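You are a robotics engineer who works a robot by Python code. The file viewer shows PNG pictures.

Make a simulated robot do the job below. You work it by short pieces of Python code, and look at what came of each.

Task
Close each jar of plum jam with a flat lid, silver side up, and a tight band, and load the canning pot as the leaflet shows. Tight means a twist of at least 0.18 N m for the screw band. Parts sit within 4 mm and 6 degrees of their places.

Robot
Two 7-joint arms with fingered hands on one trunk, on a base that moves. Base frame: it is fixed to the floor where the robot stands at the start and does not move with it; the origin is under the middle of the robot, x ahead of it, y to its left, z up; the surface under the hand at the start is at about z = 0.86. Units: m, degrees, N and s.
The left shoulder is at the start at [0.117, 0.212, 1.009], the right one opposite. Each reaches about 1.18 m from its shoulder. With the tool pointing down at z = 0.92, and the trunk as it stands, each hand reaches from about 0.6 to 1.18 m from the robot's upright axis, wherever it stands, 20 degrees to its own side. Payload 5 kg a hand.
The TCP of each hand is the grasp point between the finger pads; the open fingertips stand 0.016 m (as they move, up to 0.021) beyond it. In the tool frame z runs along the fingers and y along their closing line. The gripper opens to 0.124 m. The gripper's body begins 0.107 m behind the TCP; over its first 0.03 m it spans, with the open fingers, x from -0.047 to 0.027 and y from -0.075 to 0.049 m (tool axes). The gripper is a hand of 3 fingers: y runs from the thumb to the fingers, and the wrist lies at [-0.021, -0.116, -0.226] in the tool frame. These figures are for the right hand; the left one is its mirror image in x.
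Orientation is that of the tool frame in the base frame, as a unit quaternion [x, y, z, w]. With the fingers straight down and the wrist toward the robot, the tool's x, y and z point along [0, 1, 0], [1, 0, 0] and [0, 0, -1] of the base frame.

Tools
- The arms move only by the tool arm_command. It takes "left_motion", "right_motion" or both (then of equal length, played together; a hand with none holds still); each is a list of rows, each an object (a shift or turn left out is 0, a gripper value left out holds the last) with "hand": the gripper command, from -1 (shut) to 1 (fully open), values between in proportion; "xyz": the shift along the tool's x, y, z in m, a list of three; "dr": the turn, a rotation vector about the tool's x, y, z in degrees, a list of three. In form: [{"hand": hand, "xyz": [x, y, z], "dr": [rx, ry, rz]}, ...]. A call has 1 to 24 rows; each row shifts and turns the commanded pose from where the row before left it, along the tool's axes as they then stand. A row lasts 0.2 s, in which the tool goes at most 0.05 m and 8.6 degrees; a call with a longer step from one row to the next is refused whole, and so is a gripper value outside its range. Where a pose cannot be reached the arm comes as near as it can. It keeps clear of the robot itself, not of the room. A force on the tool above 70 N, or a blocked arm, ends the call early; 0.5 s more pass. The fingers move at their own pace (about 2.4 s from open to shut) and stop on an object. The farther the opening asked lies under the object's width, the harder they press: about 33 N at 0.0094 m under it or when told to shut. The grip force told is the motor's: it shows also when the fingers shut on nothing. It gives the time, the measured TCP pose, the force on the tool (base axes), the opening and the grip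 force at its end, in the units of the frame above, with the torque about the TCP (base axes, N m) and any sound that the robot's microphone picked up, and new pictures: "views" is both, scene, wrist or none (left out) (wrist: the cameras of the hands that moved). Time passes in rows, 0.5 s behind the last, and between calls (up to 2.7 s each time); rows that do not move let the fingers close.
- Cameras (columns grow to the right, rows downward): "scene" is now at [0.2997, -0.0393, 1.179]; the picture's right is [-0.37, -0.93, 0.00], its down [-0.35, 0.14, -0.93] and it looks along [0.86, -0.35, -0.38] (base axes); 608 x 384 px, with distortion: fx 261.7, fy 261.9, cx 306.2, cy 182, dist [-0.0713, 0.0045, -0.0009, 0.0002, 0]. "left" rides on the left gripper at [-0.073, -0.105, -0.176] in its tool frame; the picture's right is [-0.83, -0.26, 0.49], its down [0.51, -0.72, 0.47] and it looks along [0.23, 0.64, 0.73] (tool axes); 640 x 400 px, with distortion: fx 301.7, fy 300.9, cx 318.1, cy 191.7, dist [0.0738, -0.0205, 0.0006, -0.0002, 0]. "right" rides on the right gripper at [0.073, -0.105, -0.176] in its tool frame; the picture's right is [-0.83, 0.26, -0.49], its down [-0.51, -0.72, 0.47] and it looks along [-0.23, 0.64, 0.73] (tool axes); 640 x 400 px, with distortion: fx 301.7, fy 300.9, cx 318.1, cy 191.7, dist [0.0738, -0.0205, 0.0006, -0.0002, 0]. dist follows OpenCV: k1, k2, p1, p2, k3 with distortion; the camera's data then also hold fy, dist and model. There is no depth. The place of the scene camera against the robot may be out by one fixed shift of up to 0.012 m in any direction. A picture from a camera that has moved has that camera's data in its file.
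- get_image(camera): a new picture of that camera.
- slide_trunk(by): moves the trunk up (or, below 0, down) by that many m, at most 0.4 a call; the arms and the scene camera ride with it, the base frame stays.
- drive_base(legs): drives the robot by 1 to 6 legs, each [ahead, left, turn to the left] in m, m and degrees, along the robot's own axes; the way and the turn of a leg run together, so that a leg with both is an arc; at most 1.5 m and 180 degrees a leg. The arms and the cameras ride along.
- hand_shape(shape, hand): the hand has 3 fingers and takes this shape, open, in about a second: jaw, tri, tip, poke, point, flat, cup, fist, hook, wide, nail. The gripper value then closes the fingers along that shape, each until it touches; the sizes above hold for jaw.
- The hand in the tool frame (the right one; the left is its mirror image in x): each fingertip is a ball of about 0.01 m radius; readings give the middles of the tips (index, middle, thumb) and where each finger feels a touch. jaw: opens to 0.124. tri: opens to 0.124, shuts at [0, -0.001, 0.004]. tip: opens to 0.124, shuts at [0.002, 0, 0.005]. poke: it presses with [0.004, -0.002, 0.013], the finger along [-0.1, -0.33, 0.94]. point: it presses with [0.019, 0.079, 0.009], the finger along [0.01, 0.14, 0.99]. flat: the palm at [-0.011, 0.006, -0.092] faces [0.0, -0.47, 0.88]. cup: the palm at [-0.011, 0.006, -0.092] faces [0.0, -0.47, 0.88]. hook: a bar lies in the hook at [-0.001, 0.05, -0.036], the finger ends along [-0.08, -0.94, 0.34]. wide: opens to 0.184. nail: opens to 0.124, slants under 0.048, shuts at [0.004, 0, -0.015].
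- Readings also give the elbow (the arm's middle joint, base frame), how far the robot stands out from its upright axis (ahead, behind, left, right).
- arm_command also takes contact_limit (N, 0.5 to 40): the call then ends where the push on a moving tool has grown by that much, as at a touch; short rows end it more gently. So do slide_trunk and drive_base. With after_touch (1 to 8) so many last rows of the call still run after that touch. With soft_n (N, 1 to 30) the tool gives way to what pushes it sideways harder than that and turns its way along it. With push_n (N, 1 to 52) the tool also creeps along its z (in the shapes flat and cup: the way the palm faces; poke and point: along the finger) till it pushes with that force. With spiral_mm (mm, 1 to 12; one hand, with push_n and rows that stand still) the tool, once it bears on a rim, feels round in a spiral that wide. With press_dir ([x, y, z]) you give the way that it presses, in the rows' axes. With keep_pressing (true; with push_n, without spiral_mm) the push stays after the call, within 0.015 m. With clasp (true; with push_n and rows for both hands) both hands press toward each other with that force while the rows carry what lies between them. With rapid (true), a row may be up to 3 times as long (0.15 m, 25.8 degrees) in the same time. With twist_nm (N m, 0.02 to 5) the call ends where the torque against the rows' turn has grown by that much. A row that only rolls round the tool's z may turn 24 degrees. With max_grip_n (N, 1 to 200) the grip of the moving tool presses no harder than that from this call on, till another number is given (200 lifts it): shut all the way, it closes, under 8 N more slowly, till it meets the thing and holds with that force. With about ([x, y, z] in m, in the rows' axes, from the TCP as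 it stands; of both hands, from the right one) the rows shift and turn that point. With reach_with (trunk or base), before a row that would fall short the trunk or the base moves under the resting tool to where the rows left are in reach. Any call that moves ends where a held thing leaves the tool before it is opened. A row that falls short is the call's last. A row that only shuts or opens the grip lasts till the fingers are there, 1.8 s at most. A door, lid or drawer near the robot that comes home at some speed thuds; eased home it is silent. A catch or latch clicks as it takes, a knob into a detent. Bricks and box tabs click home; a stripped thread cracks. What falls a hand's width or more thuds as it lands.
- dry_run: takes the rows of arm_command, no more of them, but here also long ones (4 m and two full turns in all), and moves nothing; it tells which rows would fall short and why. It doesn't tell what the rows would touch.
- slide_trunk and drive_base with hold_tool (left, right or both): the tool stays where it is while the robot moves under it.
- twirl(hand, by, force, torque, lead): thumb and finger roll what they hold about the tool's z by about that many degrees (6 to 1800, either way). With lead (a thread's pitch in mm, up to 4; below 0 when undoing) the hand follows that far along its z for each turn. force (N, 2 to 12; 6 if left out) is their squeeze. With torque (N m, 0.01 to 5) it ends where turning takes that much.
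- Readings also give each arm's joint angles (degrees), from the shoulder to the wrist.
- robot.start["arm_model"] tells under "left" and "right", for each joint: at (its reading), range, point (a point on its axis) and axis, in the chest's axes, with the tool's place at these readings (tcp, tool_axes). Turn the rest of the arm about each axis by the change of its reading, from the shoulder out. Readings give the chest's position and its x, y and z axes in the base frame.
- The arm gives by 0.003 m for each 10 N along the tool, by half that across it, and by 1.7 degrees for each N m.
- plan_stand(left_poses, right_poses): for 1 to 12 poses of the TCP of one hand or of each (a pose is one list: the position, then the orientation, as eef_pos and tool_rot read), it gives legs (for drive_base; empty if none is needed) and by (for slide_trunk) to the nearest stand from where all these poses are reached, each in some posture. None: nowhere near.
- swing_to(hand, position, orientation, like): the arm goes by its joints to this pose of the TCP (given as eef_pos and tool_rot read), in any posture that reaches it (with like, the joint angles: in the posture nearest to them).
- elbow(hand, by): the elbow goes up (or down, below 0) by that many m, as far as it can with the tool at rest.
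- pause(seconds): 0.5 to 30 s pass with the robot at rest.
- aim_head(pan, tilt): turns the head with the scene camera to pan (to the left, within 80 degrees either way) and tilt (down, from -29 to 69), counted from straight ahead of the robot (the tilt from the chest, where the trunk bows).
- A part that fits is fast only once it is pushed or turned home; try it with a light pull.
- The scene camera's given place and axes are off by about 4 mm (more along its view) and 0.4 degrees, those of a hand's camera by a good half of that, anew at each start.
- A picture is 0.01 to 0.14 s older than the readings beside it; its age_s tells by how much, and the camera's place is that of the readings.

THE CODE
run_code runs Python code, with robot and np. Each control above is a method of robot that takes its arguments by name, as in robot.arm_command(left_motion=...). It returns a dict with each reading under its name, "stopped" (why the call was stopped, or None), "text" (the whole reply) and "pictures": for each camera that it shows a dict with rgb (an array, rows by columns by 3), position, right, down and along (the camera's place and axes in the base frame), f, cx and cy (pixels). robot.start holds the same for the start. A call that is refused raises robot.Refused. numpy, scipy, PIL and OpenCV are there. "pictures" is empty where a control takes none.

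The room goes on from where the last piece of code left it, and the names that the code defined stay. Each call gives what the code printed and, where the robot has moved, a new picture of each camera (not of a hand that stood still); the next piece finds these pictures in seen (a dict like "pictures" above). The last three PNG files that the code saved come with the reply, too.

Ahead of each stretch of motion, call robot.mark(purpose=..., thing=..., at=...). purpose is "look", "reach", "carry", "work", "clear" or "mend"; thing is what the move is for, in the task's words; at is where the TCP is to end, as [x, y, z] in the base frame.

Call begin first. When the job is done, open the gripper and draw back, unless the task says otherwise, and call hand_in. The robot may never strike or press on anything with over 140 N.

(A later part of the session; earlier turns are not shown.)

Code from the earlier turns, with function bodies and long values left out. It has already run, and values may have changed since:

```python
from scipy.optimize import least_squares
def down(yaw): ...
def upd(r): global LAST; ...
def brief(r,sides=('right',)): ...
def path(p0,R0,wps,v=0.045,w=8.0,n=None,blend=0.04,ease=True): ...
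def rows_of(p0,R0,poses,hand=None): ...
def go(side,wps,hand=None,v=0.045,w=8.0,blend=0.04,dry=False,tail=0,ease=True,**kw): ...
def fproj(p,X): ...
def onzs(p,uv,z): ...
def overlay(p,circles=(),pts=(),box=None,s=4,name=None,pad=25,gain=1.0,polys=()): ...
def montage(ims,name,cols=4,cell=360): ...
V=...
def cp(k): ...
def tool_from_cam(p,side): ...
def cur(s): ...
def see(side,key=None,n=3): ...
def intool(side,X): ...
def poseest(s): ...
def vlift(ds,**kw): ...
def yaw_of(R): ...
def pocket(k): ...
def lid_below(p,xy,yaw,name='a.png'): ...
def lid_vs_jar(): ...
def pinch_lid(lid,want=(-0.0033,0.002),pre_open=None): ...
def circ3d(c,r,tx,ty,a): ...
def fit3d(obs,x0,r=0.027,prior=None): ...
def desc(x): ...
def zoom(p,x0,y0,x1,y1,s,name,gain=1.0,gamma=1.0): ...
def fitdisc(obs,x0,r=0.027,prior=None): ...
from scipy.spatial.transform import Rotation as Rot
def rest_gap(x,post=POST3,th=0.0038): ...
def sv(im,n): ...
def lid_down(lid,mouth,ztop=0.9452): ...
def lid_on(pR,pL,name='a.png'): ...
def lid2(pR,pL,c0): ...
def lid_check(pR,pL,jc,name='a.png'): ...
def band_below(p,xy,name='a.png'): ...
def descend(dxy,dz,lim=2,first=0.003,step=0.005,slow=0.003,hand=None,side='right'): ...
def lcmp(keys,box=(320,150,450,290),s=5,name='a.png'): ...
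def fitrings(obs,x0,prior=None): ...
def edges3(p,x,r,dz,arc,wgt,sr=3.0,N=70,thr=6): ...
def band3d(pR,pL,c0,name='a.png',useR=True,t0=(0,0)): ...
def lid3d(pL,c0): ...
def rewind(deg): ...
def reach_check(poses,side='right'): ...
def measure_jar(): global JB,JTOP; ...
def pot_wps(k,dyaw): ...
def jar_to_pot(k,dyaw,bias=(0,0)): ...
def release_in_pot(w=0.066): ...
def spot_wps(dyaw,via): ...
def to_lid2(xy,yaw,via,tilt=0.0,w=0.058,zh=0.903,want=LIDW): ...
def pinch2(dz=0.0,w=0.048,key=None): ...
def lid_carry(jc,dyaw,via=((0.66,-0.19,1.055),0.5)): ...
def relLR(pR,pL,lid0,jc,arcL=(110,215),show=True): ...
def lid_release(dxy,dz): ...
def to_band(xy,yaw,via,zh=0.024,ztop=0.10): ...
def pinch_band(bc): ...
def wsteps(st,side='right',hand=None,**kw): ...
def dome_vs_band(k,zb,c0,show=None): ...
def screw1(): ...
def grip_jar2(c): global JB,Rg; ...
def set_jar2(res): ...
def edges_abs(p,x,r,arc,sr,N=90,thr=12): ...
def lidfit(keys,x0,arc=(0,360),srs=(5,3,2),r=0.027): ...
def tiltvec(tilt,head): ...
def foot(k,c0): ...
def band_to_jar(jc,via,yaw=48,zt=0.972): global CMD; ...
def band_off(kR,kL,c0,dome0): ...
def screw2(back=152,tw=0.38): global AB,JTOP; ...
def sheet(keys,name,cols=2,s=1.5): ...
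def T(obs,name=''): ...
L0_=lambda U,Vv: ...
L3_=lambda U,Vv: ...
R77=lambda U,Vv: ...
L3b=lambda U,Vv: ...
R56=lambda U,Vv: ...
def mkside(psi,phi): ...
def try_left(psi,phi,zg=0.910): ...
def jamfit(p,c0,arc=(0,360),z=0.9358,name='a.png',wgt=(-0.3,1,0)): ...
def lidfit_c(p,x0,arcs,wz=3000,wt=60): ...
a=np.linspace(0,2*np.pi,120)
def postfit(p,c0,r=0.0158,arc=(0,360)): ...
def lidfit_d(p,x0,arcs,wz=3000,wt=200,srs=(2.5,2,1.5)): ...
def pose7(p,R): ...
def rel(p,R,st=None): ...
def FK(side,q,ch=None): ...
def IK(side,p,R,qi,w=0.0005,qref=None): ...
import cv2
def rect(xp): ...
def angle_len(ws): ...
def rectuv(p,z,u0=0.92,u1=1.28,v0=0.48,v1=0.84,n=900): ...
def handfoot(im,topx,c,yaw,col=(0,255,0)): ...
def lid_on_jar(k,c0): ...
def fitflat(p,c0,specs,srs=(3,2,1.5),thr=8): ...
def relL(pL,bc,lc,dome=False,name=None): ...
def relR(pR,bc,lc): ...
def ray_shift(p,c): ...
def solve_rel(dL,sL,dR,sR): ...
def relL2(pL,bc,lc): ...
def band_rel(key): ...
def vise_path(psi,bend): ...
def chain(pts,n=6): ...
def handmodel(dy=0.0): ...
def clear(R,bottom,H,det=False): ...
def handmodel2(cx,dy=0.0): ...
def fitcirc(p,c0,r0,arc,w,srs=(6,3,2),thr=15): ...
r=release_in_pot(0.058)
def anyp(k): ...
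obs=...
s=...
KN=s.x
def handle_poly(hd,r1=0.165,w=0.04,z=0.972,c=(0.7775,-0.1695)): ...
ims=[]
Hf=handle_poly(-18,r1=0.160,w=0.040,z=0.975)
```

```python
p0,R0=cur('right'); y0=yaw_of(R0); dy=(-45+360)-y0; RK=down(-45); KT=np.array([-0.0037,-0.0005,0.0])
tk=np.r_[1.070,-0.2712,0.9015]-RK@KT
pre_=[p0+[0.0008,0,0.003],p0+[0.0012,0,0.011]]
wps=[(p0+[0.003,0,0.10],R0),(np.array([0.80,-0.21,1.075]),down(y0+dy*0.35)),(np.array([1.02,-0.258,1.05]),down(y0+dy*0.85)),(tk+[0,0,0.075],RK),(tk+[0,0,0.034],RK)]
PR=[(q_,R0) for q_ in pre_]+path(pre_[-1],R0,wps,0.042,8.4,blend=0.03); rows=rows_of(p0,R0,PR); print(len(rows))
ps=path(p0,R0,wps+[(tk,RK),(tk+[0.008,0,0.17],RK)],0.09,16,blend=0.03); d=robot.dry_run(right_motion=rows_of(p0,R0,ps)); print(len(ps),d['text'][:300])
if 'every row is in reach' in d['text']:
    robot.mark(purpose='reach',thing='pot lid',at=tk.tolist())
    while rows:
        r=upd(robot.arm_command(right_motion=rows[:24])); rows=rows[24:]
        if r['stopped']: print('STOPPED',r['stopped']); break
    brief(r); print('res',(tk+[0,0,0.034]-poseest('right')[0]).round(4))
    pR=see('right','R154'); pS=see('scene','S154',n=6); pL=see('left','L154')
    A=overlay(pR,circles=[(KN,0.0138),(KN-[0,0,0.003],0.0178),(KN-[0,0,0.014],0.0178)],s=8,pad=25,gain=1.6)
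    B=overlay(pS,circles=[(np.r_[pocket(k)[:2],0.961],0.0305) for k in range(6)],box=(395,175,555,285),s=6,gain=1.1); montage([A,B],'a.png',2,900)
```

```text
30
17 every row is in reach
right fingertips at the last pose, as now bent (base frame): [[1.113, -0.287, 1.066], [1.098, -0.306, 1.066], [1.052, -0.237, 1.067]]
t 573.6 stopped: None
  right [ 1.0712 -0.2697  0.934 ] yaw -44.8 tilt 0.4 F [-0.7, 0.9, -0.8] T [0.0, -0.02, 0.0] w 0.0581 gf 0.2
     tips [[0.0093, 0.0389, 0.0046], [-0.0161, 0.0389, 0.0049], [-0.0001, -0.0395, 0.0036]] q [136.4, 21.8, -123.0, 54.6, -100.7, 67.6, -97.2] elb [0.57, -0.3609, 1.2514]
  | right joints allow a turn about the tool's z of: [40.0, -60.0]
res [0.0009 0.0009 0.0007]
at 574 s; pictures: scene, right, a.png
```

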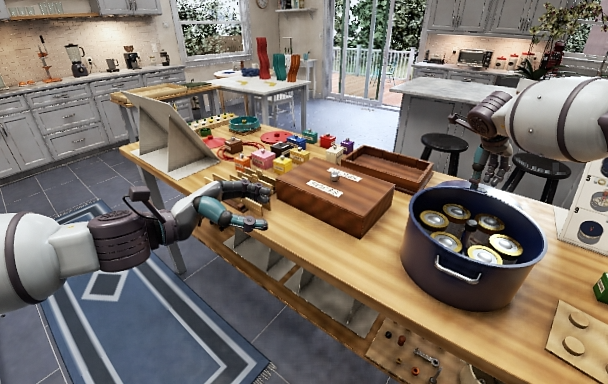

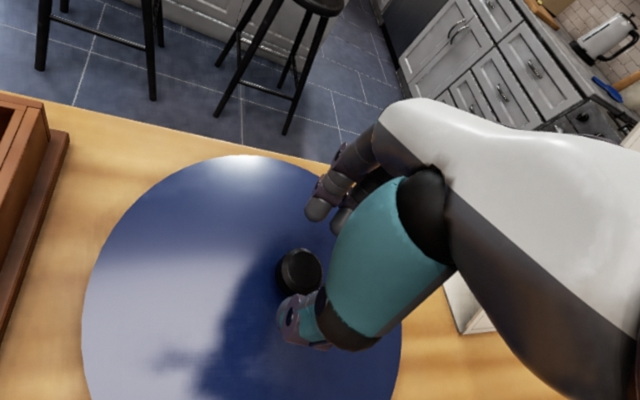

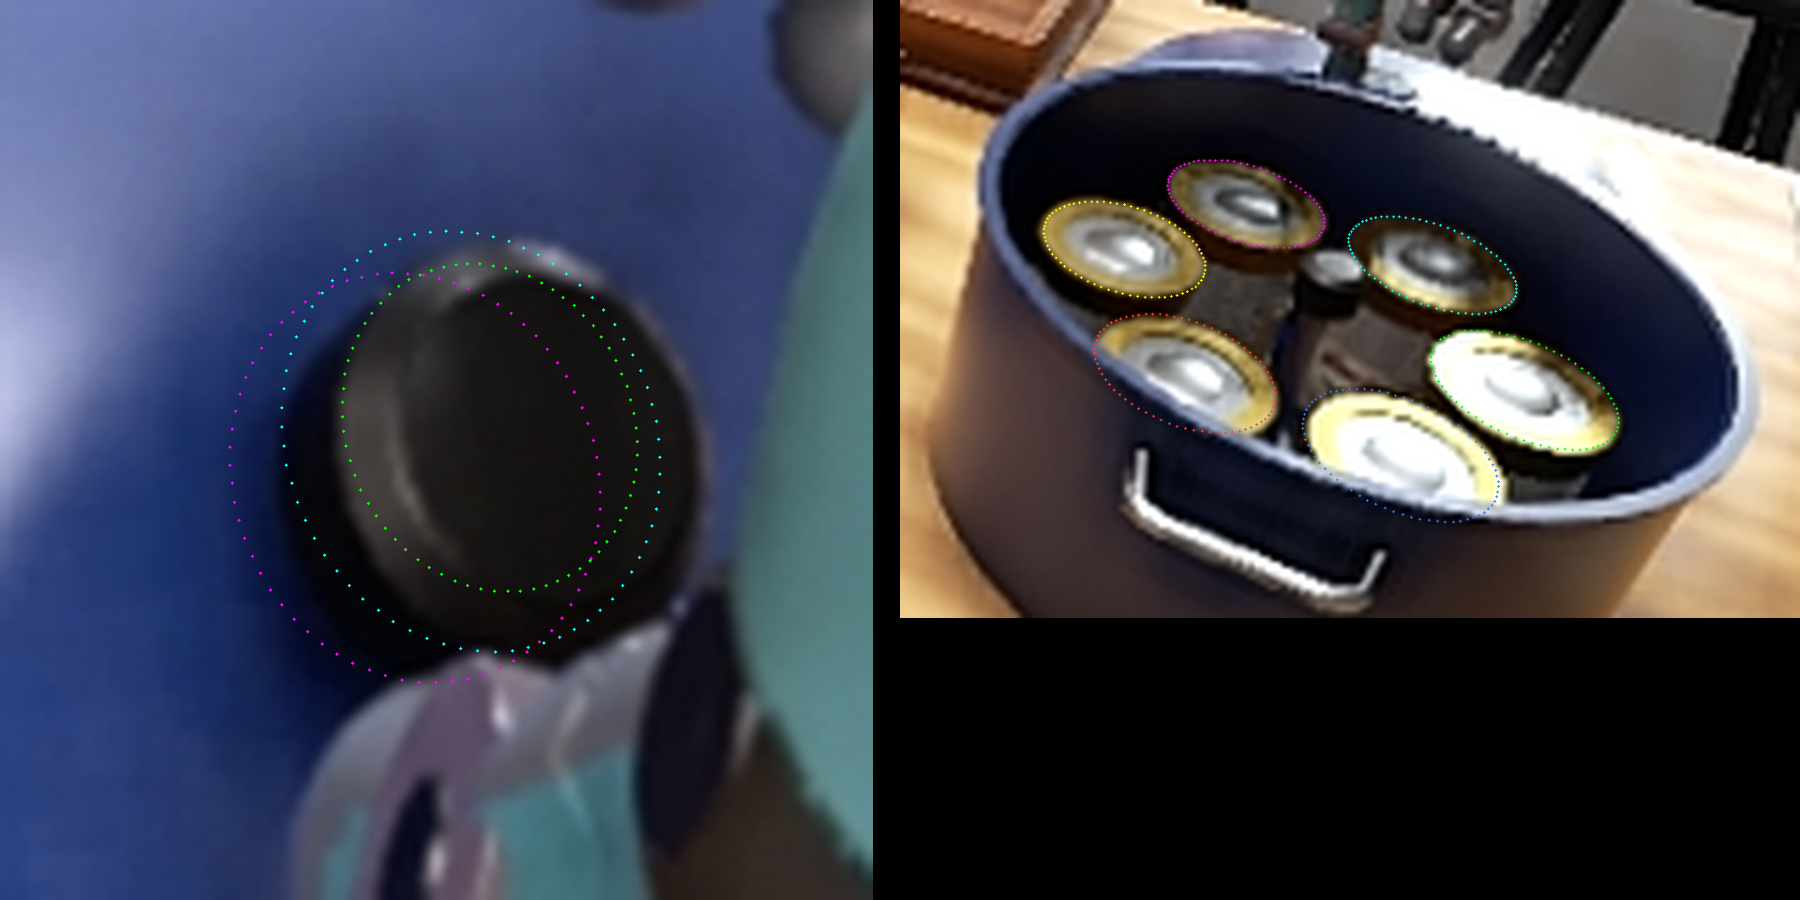

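```python
p=cp('R154')
def rimfit(p,c0,arcs,r0=0.131,w=(1,0.5,-1.2),free_r=True,srs=(8,4,2),thr=12):
    c=np.array(c0,float); r_=r0
    for sr in srs:
        E=np.vstack([edges3(p,np.r_[c,0,0],r_,0,arc,w,sr,thr=thr,N=100).reshape(-1,2) for arc in arcs]); X=onzs(p,E,c[2])[:,:2]
        s=least_squares(lambda y:(np.linalg.norm(X-y[:2],axis=1)-(y[2] if free_r else r0))*1000,np.r_[c[:2],r_],loss='cauchy',f_scale=0.5,x_scale=1e-3); c[:2]=s.x[:2]; r_=s.x[2] if free_r else r0
    return c,r_,E,float(np.median(np.abs(s.fun)))
c,r_,E,m=rimfit(p,(1.067,-0.273,0.866),[(-35,95),(215,232)]); print(c.round(4),round(r_,4),len(E),round(m,2))
def knobfit(p,c0,z):
    yaw=yaw_of(tool_from_cam(p,'right')[1]); x=np.r_[c0[:2],z]
    for sr in (6,3,2):
        e1=edges3(p,np.r_[x[:2],z-0.003,0,0],0.0178,0,(yaw-110,yaw+10),(0,0.3,1),sr,thr=6); e2=edges3(p,np.r_[x[:2],z-0.014,0,0],0.0178,0,(yaw+60,yaw+150),(0,0.3,1),sr,thr=6)
        X=np.r_[onzs(p,e1,z-0.003)[:,:2],onzs(p,e2,z-0.014)[:,:2]]
        s=least_squares(lambda y:(np.linalg.norm(X-y[:2],axis=1)-y[2])*1000,np.r_[x[:2],0.0178],loss='cauchy',f_scale=0.4,x_scale=1e-3); x[:2]=s.x[:2]
    return x,s.x[2],np.r_[e1,e2]
for z in (0.908,0.911):
    kn,rk,Ek=knobfit(p,(1.067,-0.273),z); print(kn.round(4),round(rk,4),intool('right',kn).round(4))
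kn,rk,Ek=knobfit(p,(1.067,-0.273),0.908)
A=overlay(p,circles=[(c,r_)],pts=list(E),box=(60,130,430,400),s=2,gain=1.2); B=overlay(p,circles=[(kn,0.0138),(kn-[0,0,0.003],rk),(kn-[0,0,0.014],rk)],pts=list(Ek),s=9,pad=12,gain=1.8); montage([A,B],'a.png',2,750)
```

```text
[ 1.0689 -0.2756  0.866 ] 0.1326 200 0.15
[ 1.0684 -0.2743  0.908 ] 0.0178 [-0.0061 -0.0002  0.0276]
[ 1.0682 -0.2724  0.911 ] 0.0175 [-0.005  -0.0017  0.0246]
at 574 s; pictures: a.png
```

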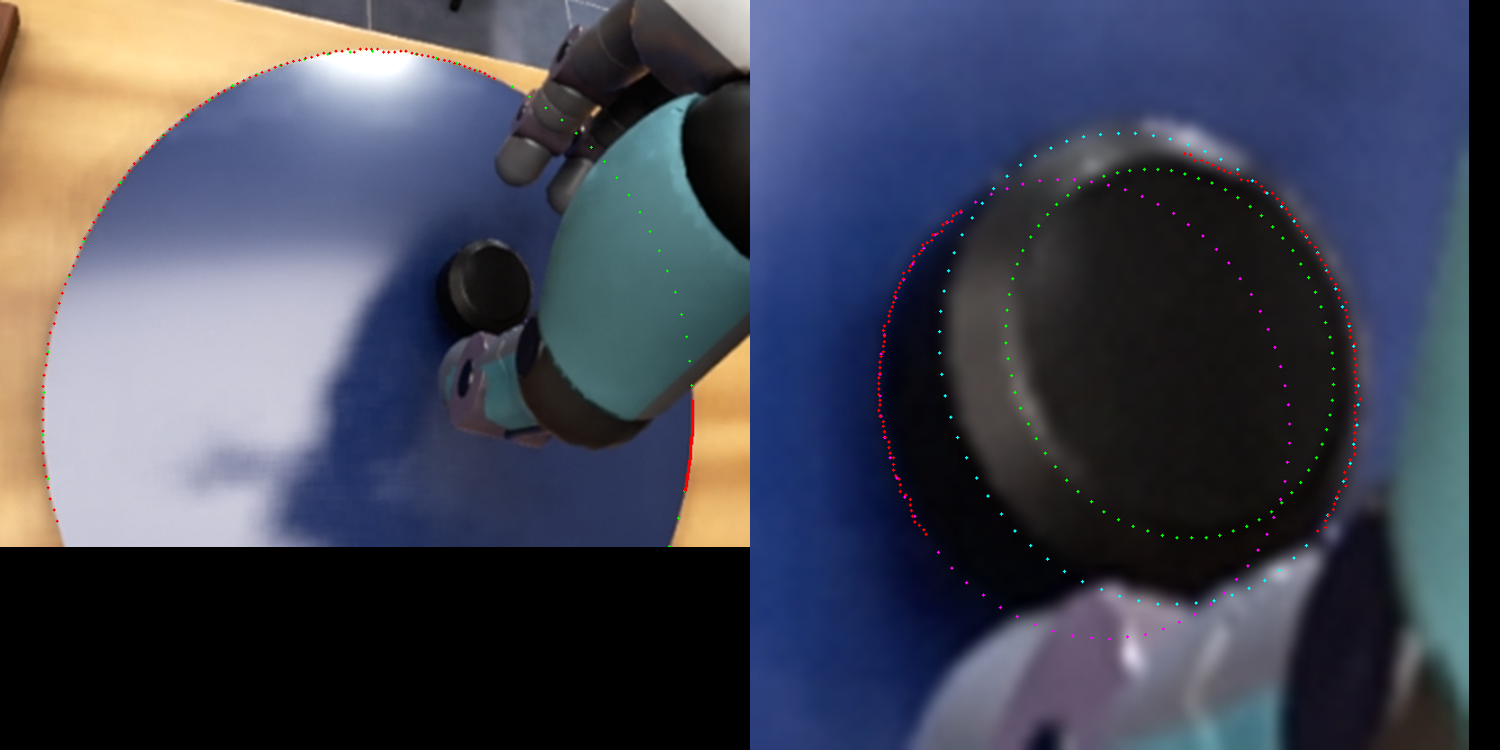

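```python
pe,R0=poseest('right')
r=descend(R0[:2,0]*-0.0028,pe[2]+0.0005-0.9018,lim=2,slow=0.006)
p=see('right','R155'); kn,rk,Ek=knobfit(p,kn[:2],0.908); kt=intool('right',kn); print(kn.round(4),round(rk,4),kt.round(4))
c,r_,E,m=rimfit(p,np.r_[kn[:2],0.868],[(-35,85)],r0=0.1319,free_r=False); print('rim centre in tool',intool('right',c).round(4),round(m,2))
overlay(p,circles=[(kn,0.0138),(kn-[0,0,0.003],rk),(kn-[0,0,0.014],rk)],pts=list(Ek),s=7,pad=35,gain=1.8,name='a.png')
```

```text
t 576.6 stopped: None
  right [ 1.0708 -0.2697  0.9027] yaw -45.0 tilt 0.3 F [-0.3, 0.0, 0.2] T [0.0, -0.02, 0.01] w 0.0581 gf 0.0
     tips [[0.0093, 0.0389, 0.0046], [-0.0161, 0.0389, 0.0049], [-0.0001, -0.0395, 0.0036]] q [134.4, 21.8, -123.3, 54.5, -101.9, 66.0, -95.7] elb [0.5741, -0.3608, 1.2318]
  | right joints allow a turn about the tool's z of: [40.0, -60.0]
[ 1.0689 -0.2724  0.908 ] 0.0176 [-0.0058 -0.0003 -0.0052]
rim centre in tool [-0.0064 -0.0005  0.0348] 0.14
at 577 s; pictures: scene, right, a.png
```

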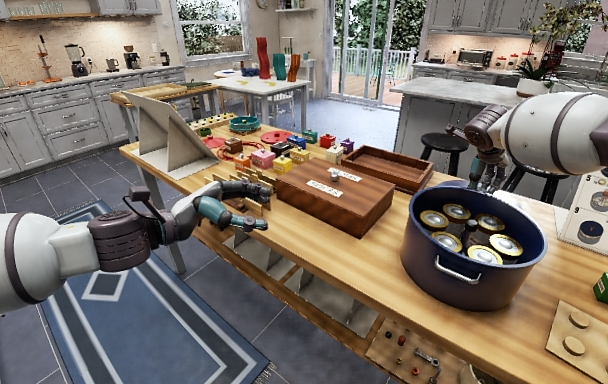

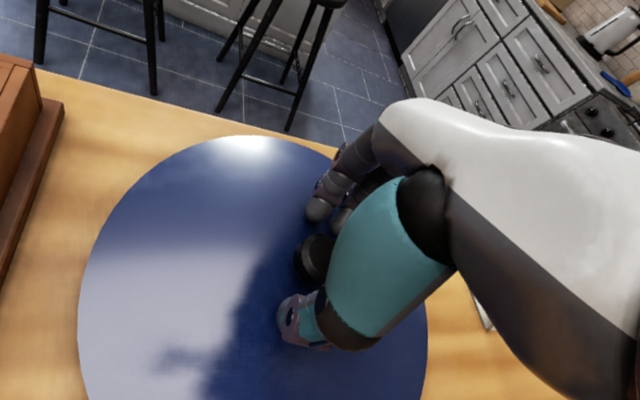

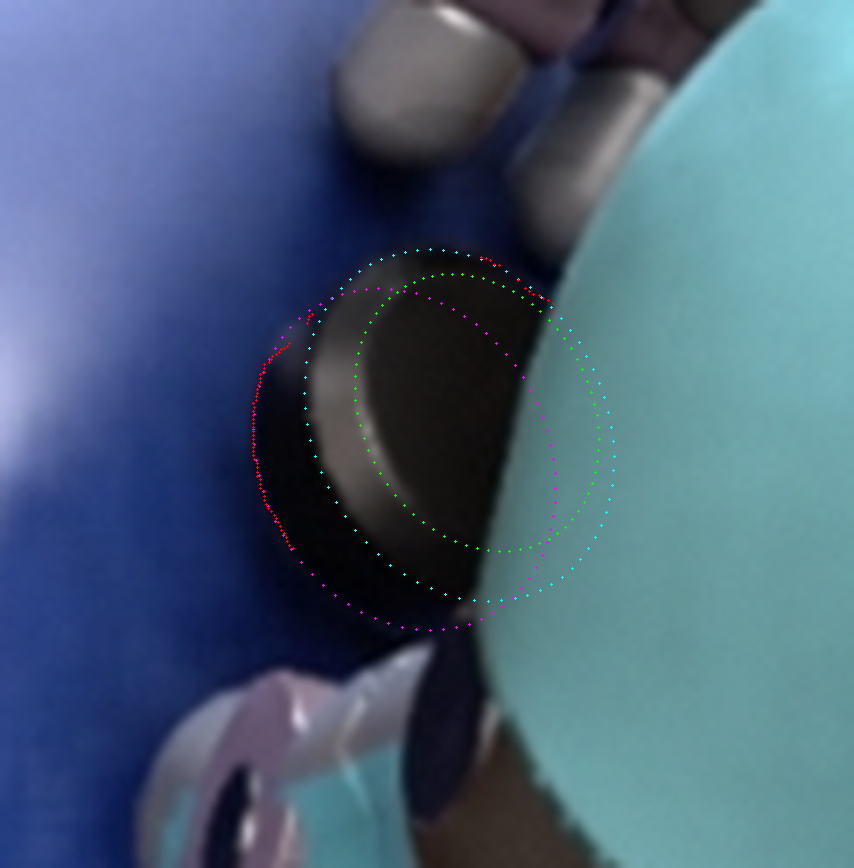

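```python
r=upd(robot.arm_command(right_motion=[{'xyz':[-0.002,0,0.0007]},{'hand':-1}],max_grip_n=20)); brief(r)
p=see('right','R156'); p0,R0=cur('right')
c,r_,E,m=rimfit(p,np.r_[kn[:2],0.868],[(-35,85)],r0=0.1319,free_r=False); LT=intool('right',c); RG=R0.copy(); print('rim centre in tool',LT.round(4),round(m,2),p0.round(4))
zoom(p,260,190,370,340,6,'a.png',1.6,0.8)
```

```text
t 578.7 stopped: None
  right [ 1.0695 -0.2715  0.9014] yaw -45.0 tilt 0.4 F [-1.3, 0.2, 0.2] T [0.03, -0.01, 0.02] w 0.0259 gf 19.9
     tips [[0.01, 0.0208, 0.0058], [-0.0151, 0.0209, 0.005], [0.0, -0.0261, 0.0036]] q [134.4, 22.0, -123.4, 54.9, -102.1, 65.9, -95.4] elb [0.5755, -0.3624, 1.2333]
  | right_touch: [[0.0042, 0.015, 0.005], [-0.0133, 0.0141, 0.0058], [-0.0012, -0.019, 0.0047]]
  | right joints allow a turn about the tool's z of: [40.0, -60.0]
rim centre in tool [-0.0053 -0.0002  0.0329] 0.16 [ 1.0709 -0.2712  0.9009]
at 579 s; pictures: scene, right, a.png
```

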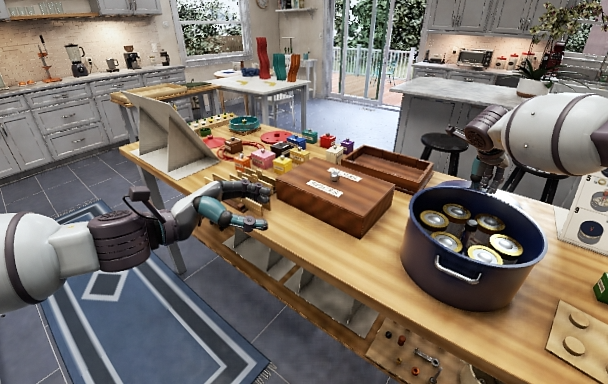

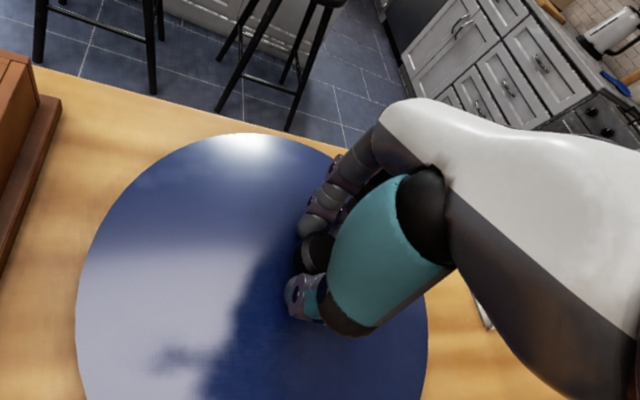

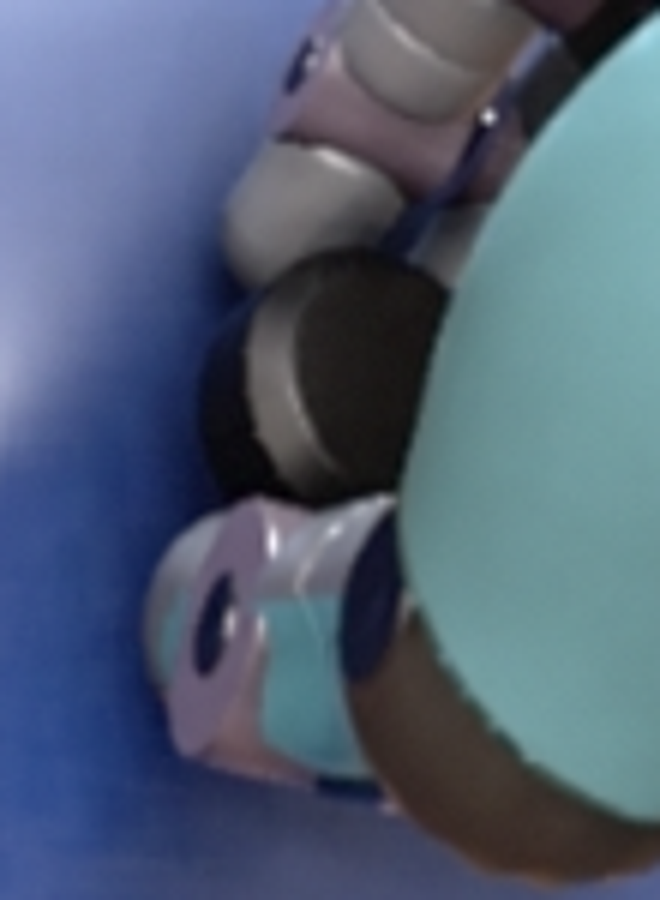

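```python
robot.mark(purpose='carry',thing='pot lid',at=[0.781,-0.167,1.028])
r=vlift([0.002,0.004,0.007,0.008]); brief(r)
p=see('right','R157'); p0,R0=cur('right')
def lidpose(p,x0,arcs,w=(1,0.5,-1.2),r0=0.1319,srs=(8,4,2),prior=None):
    x=np.array(x0,float)
    for sr in srs:
        E=np.vstack([edges3(p,x,r0,0,arc,w,sr,thr=12,N=100).reshape(-1,2) for arc in arcs]); x,res=fitrings([(p,E,r0,0)],x,**({'prior':prior} if prior else {}))
    return x,res,E
for k in ('R156','R157'):
    pk_,Rk_=tool_from_cam(V[k],'right'); x,res,E=lidpose(cp(k),np.r_[pk_+Rk_@LT,0,0],[(-35,100),(212,240)]); print(k,desc(x)[1:3],round(res,2),(Rk_.T@(x[:3]-pk_)).round(4),len(E))
overlay(p,polys=[circ3d(x[:3],0.1319,x[3],x[4],a)],pts=list(E),box=(50,110,450,400),s=2,gain=1.2,name='a.png')
```

```text
t 580.0 stopped: None
  right [ 1.0722 -0.2722  0.9241] yaw -45.0 tilt 0.2 F [-0.3, -0.1, -4.6] T [0.02, -0.01, -0.01] w 0.0259 gf 19.8
     tips [[0.01, 0.0208, 0.0058], [-0.0151, 0.0209, 0.005], [0.0, -0.0261, 0.0027]] q [136.5, 21.7, -124.2, 54.6, -100.1, 66.6, -96.7] elb [0.5703, -0.3625, 1.2482]
  | right_touch: [[0.0057, 0.0154, 0.0054], [-0.0132, 0.0144, 0.005], [-0.0022, -0.0182, 0.004]]
  | right joints allow a turn about the tool's z of: [40.0, -60.0]
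R156 (array([ 1.0671, -0.2749,  0.8673]), 'tilt 0.3 downhill heading 161.3') 0.53 [-0.0052 -0.0001  0.0336] 198
R157 (array([ 1.069 , -0.2742,  0.8902]), 'tilt 1.3 downhill heading -115.7') 0.51 [-0.005  -0.0002  0.0337] 172
at 580 s; pictures: scene, right, a.png
```

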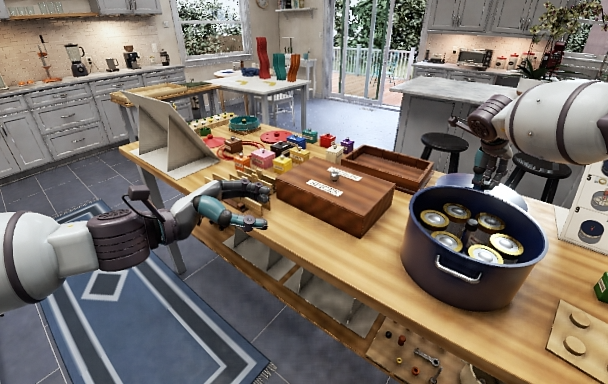

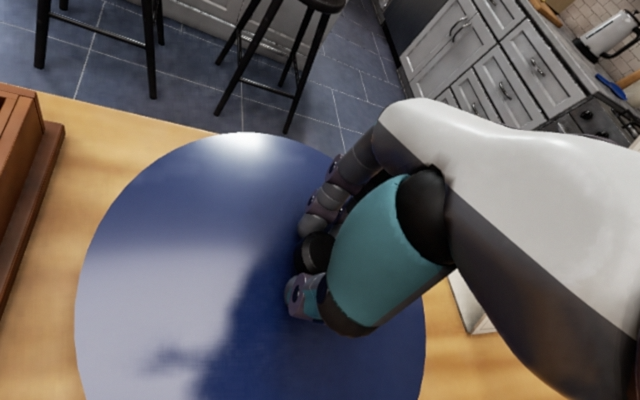

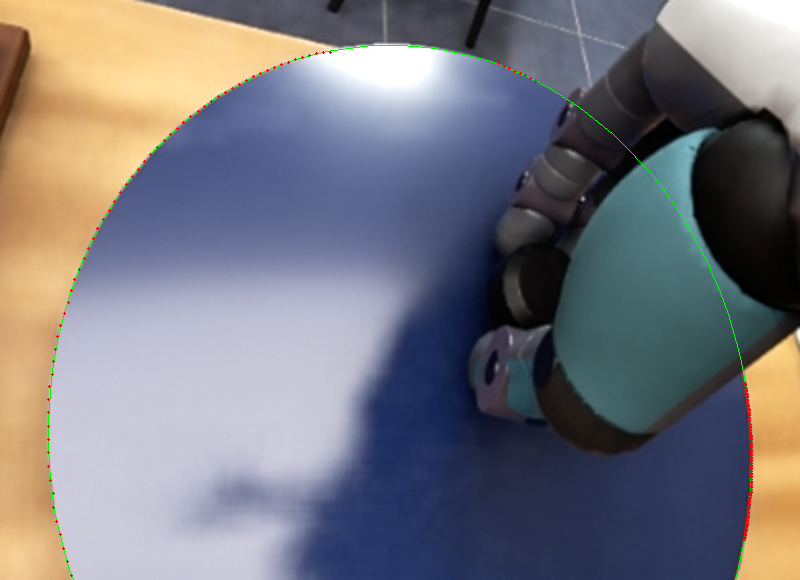

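```python
p0,R0=cur('right'); LT=np.array([-0.0051,-0.0002,0.0336])
Rn=Rot.from_rotvec([-x[3]*0.85,-x[4]*0.85,0]).as_matrix()@R0; POT=np.array([0.7775,-0.1695])
t=np.r_[POT,1.020]-Rn@LT
wps=[(p0+[0.005,-0.002,1.078-p0[2]],R0),(np.r_[t[:2],1.080],Rn),(t,Rn)]
d=go('right',wps,v=0.034,blend=0.025,dry=True)
if 'every row is in reach' in d['text']:
    r=go('right',wps,v=0.034,blend=0.025); brief(r); print('res',(t-poseest('right')[0]).round(4))
    pR=see('right','R158'); pS=see('scene','S158',n=6); pL=see('left','L158',n=5); p1,R1=cur('right'); lc=p1+R1@LT; print(lc.round(4))
    C=[(lc,0.1319),(np.r_[POT,0.995],0.130)]
    montage([overlay(pS,circles=C,s=5,pad=12,gain=1.1),overlay(pL,circles=C,box=(400,240,640,400),s=4,gain=1.5)],'a.png',2,900)
```

```text
16 rows
every row is in reach
right fingertips at the last pose, as now bent (base frame): [[0.799, -0.174, 1.046], [0.782, -0.191, 1.047], [0.76, -0.147, 1.048]]
t 583.7 stopped: None
  right [ 0.7776 -0.1645  1.051 ] yaw -44.8 tilt 1.2 F [0.1, 0.6, -4.8] T [0.02, -0.01, -0.01] w 0.0259 gf 20.0
     tips [[0.01, 0.0208, 0.0058], [-0.0157, 0.0213, 0.0049], [0.0008, -0.0259, 0.003]] q [154.3, 37.4, -114.8, 110.8, -102.3, 93.2, -67.2] elb [0.4739, -0.4754, 1.357]
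  | right_touch: [[0.0038, 0.0151, 0.0055], [-0.0139, 0.0139, 0.0045], [-0.0008, -0.0178, 0.0041]]
  | right joints allow a turn about the tool's z of: [240.0, -90.0]
res [ 0.004  -0.0007  0.0024]
[ 0.7736 -0.169   1.0177]
at 584 s; pictures: scene, right, a.png
```

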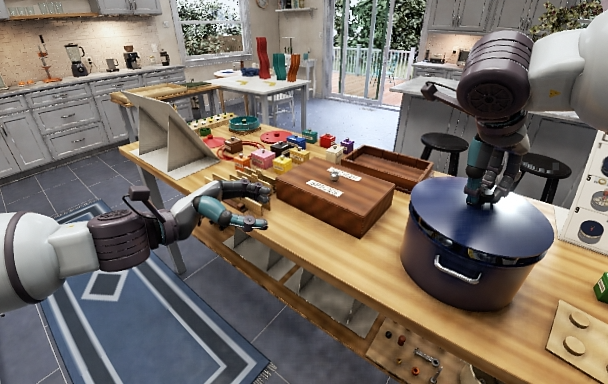

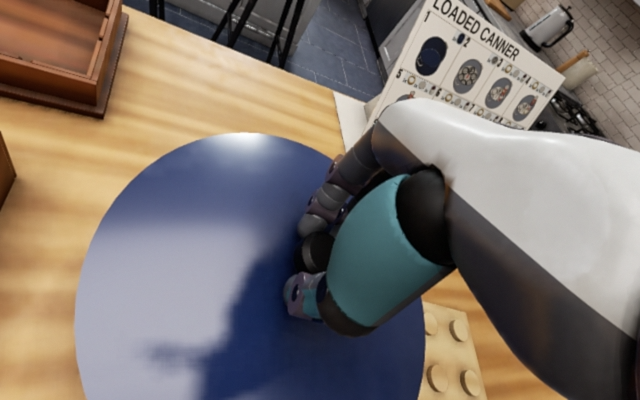

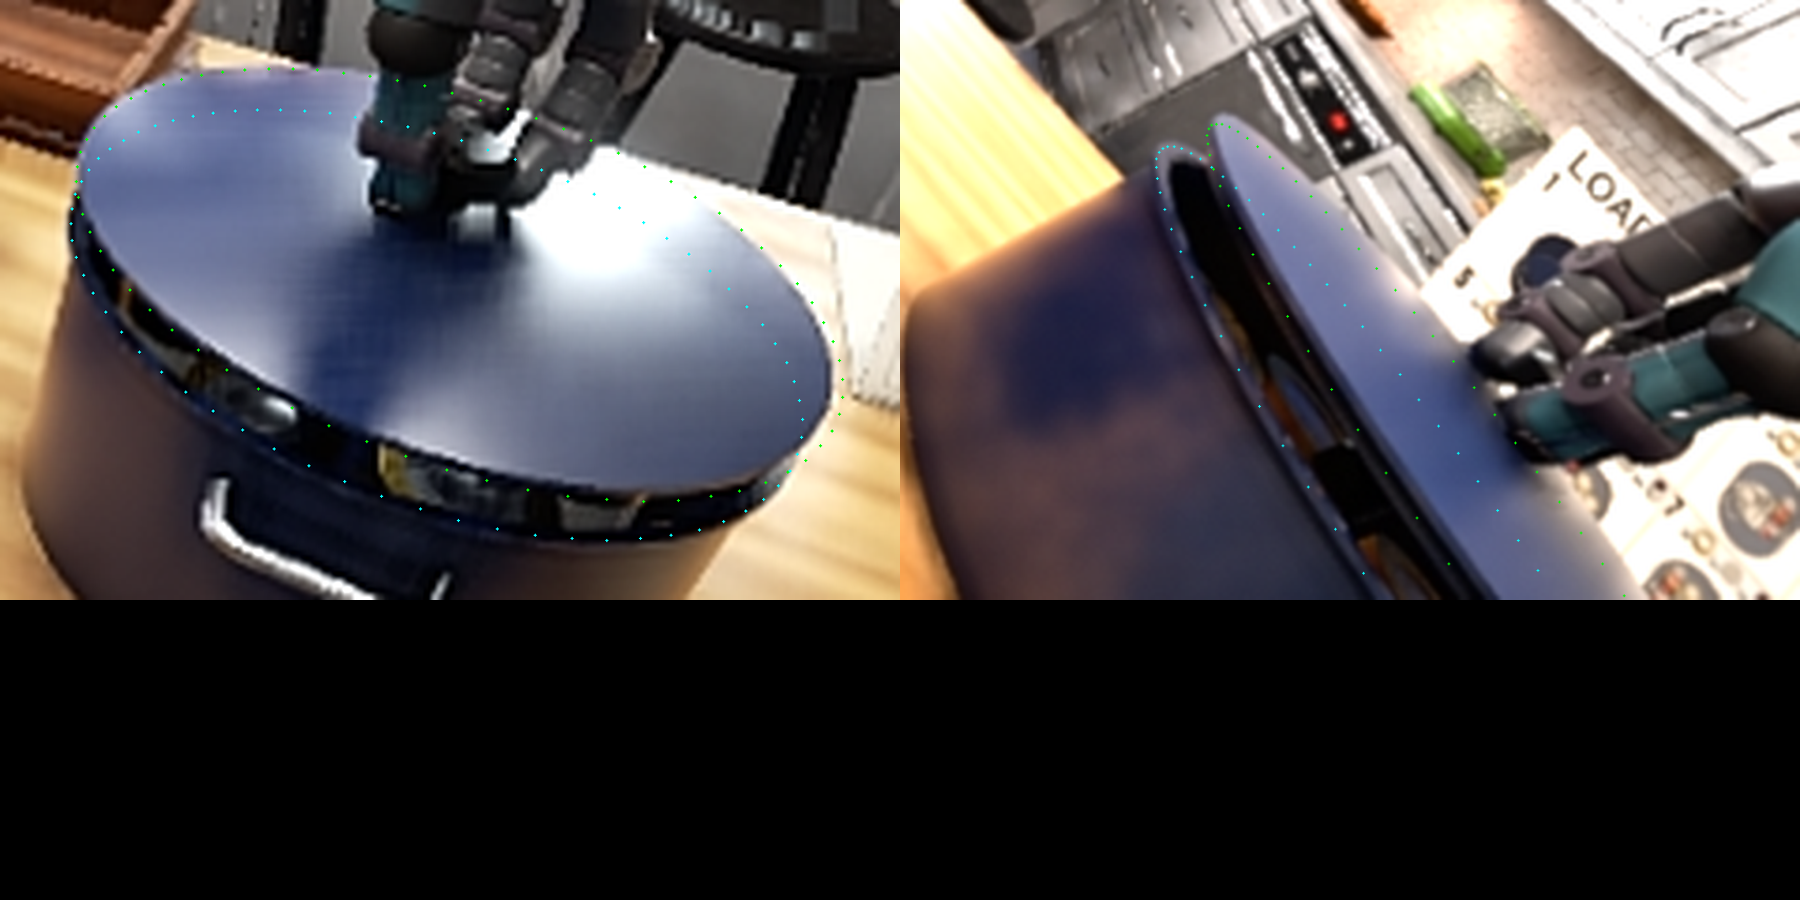

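```python
def edges_any(p,x,r_,arc,sr,N=100,thr=14):
    # strongest colour edge along the normal, any polarity
    ang=np.radians(np.linspace(arc[0],arc[1],N)); P=circ3d(x[:3],r_,x[3],x[4],ang); P2=circ3d(x[:3],r_,x[3],x[4],ang+0.01)
    uv=fproj(p,P); t_=fproj(p,P2)-uv; t_/=np.linalg.norm(t_,axis=1)[:,None]; n_=np.c_[t_[:,1],-t_[:,0]]
    s=np.arange(-sr-0.75,sr+0.76,0.25); G=uv[:,None,:]+s[None,:,None]*n_[:,None,:]
    im=cv2.remap(p['rgb'].astype(np.float32),G[...,0].astype(np.float32),G[...,1].astype(np.float32),cv2.INTER_LINEAR)
    g=np.linalg.norm(im[:,6:]-im[:,:-6],axis=2); ss=s[3:-3]; i=g.argmax(1); H_,W_=p['rgb'].shape[:2]
    ok=(g.max(1)>thr)&(i>0)&(i<len(ss)-1)&(uv[:,0]>3)&(uv[:,0]<W_-4)&(uv[:,1]>3)&(uv[:,1]<H_-4)
    return (uv+ss[i][:,None]*n_)[ok]
def ringfit(obs,x0,r0,free,srs=(3,2,1.5)):
    x=np.r_[x0,r0]
    for sr in srs:
        E=[np.vstack([edges_any(p,np.r_[x[:3]+off,x[3:5]],x[5],arc,sr) for arc in arcs]) for p,arcs,off in obs]
        def f(y):
            z=x.copy(); z[free]=y; out=[]
            for (p,arcs,off),e in zip(obs,E):
                uv=fproj(p,circ3d(z[:3]+off,z[5],z[3],z[4],np.linspace(0,2*np.pi,1441)))
                D=np.linalg.norm(e[:,None]-uv[None,:-1],axis=2); i=D.argmin(1); t_=uv[i+1]-uv[i]; t_/=np.linalg.norm(t_,axis=1)[:,None]
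                out.append(np.cross(t_,e-uv[i]))
            return np.concatenate(out)
        s=least_squares(f,x[free],loss='cauchy',f_scale=0.4,x_scale=1e-3); x[free]=s.x
    return x,float(np.median(np.abs(s.fun))),E
import warnings; warnings.filterwarnings('ignore')
S0,L0_,S1,L1_=anyp('S154'),cp('L154'),anyp('S158'),cp('L158'); Z=np.zeros(3)
# pot: inner edge of the rim (far side, dark inside) and outer edge
xs,m,E=ringfit([(S0,[(-120,110)],Z)],np.r_[POT,0.995,0,0],0.1232,[0,1,2]); print('scene inner',xs[:3].round(4),round(m,2)); Es=E[0]
xs2,m,E=ringfit([(S0,[(0,360)],Z)],xs[:5],0.1232,[0,1,2,5]); print('scene inner all',xs2[[0,1,2,5]].round(4),round(m,2))
xl_,m,E=ringfit([(L0_,[(0,360)],Z)],np.r_[POT,0.995,0,0],0.1232,[0,1,2]); print('left inner',xl_[:3].round(4),round(m,2)); El=E[0]
A=overlay(S0,circles=[(xs2[:3],xs2[5]),(xs2[:3],0.130)],pts=list(Es),s=5,pad=10,gain=1.2); B=overlay(L0_,circles=[(xl_[:3],0.1232),(xl_[:3],0.130)],pts=list(El),box=(440,260,620,400),s=5,gain=1.5); montage([A,B],'a.png',2,900)
```

```text
scene inner [ 0.7751 -0.1693  0.9935] 0.35
scene inner all [0.2865 0.0255 1.3182 0.0015] 0.29
left inner [ 0.7782 -0.1732  0.9946] 0.33
Traceback (most recent call last):
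  File "code294", line 29, in <module>
    A=overlay(S0,circles=[(xs2[:3],xs2[5]),(xs2[:3],0.130)],pts=list(Es),s=5,pad=10,gain=1.2); B=overlay(L0_,circles=[(xl_[:3],0.1232),(xl_[:3],0.130)],pts=list(El),box=(440,260,620,400),s=5,gain=1.5); montage([A,B],'a.png',2,900)
  File "code15", line 43, in overlay
    im=np.array(Image.fromarray(np.clip(fim(p)*gain,0,255).astype(np.uint8)).crop(box).resize((int((x1-x0)*s),int((y1-y0)*s)),Image.LANCZOS))
                ~~~~~~~~~~~~~~~~~~~~~~~~~~~~~~~~~~~~~~~~~~~~~~~~~~~~~~~~~~~~~~~~~^^^^^
PIL.Image.DecompressionBombError: Image size (26553609059424539308031142 pixels) exceeds limit of 178956970 pixels, could be decompression bomb DOS attack.
at 584 s; pictures: none, as the robot has not moved
```

```python
P0=np.r_[POT,0.995]; offS=xs[:3]-P0; offL=xl_[:3]-P0
def lid_vs_pot(S1,L1_,c0,name='a.png'):
    xx,m,E=ringfit([(S1,[(60,250),(-110,-60)],offS),(L1_,[(-20,130)],offL)],np.r_[c0,0,0],0.1315,[0,1,2,3,4,5],srs=(4,2,1.5))
    print('lid-pot',(xx[:3]-P0).round(4),'r',round(xx[5],4),desc(xx[:5])[2],round(m,2))
    A=overlay(S1,polys=[circ3d(xx[:3]+offS,xx[5],xx[3],xx[4],a)],circles=[(P0+offS,0.130)],pts=list(E[0]),s=5,pad=10,gain=1.2)
    B=overlay(L1_,polys=[circ3d(xx[:3]+offL,xx[5],xx[3],xx[4],a)],circles=[(P0+offL,0.130)],pts=list(E[1]),box=(440,255,620,400),s=5,gain=1.5); montage([A,B],name,2,900); return xx
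xx=lid_vs_pot(S1,L1_,np.array([0.776,-0.168,1.019]))
p1,R1=cur('right'); x,res,E=lidpose(cp('R158'),np.r_[p1+R1@LT,0,0],[(-35,100),(212,240)]); print('right cam',desc(x)[1:3],round(res,2))
```

```text
lid-pot [0.0013 0.0016 0.0259] r 0.1313 tilt 0.8 downhill heading -102.5 0.23
right cam (array([ 0.7737, -0.1692,  1.0175]), 'tilt 0.6 downhill heading -111.5') 0.52
at 584 s; pictures: a.png
```

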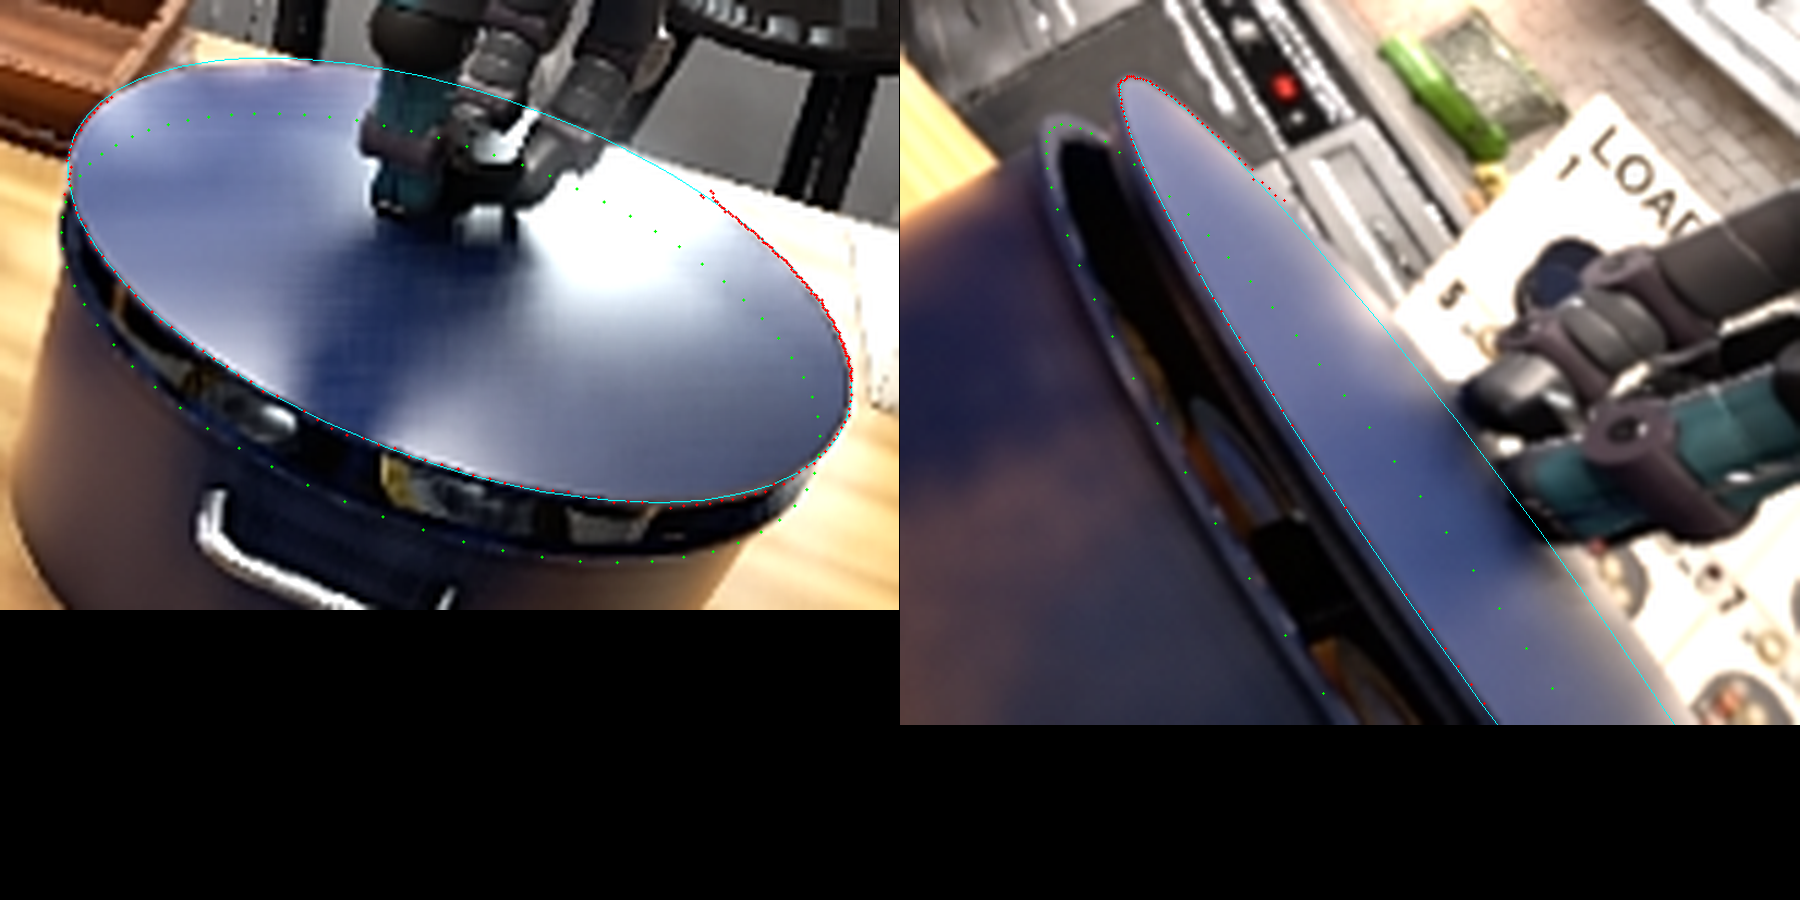

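```python
xo,m,E=ringfit([(S0,[(60,250),(-110,-60)],offS),(L0_,[(-20,130)],offL)],np.r_[P0,0,0],0.1305,[0,1,2,3,4,5],srs=(2.5,2,1.5)); print('pot outer',(xo[:3]-P0).round(4),round(xo[5],4),desc(xo[:5])[2],round(m,2))
A=overlay(S0,polys=[circ3d(xo[:3]+offS,xo[5],xo[3],xo[4],a)],pts=list(E[0]),s=5,pad=10,gain=1.2)
B=overlay(L0_,polys=[circ3d(xo[:3]+offL,xo[5],xo[3],xo[4],a)],pts=list(E[1]),box=(450,265,530,345),s=9,gain=1.5)
C_=overlay(L1_,polys=[circ3d(xo[:3]+offL,xo[5],xo[3],xo[4],a),circ3d(xo[:3]+offL+[0,0,0.0245],0.1315,xx[3],xx[4],a)],box=(450,255,530,335),s=9,gain=1.5)
D_=overlay(S1,polys=[circ3d(xo[:3]+offS,xo[5],xo[3],xo[4],a),circ3d(xo[:3]+offS+[0,0,0.0245],0.1315,xx[3],xx[4],a)],s=5,pad=10,gain=1.2)
montage([A,B,D_,C_],'a.png',2,800)
print((L1_['position']-L0_['position']).round(4),(S1['position']-S0['position']).round(4))
```

```text
pot outer [-0.0049  0.0033  0.0011] 0.1265 tilt 0.8 downhill heading -25.6 0.23
[ 0.0011 -0.0003  0.0003] [ 0.001  -0.0001 -0.0012]
at 584 s; pictures: a.png
```

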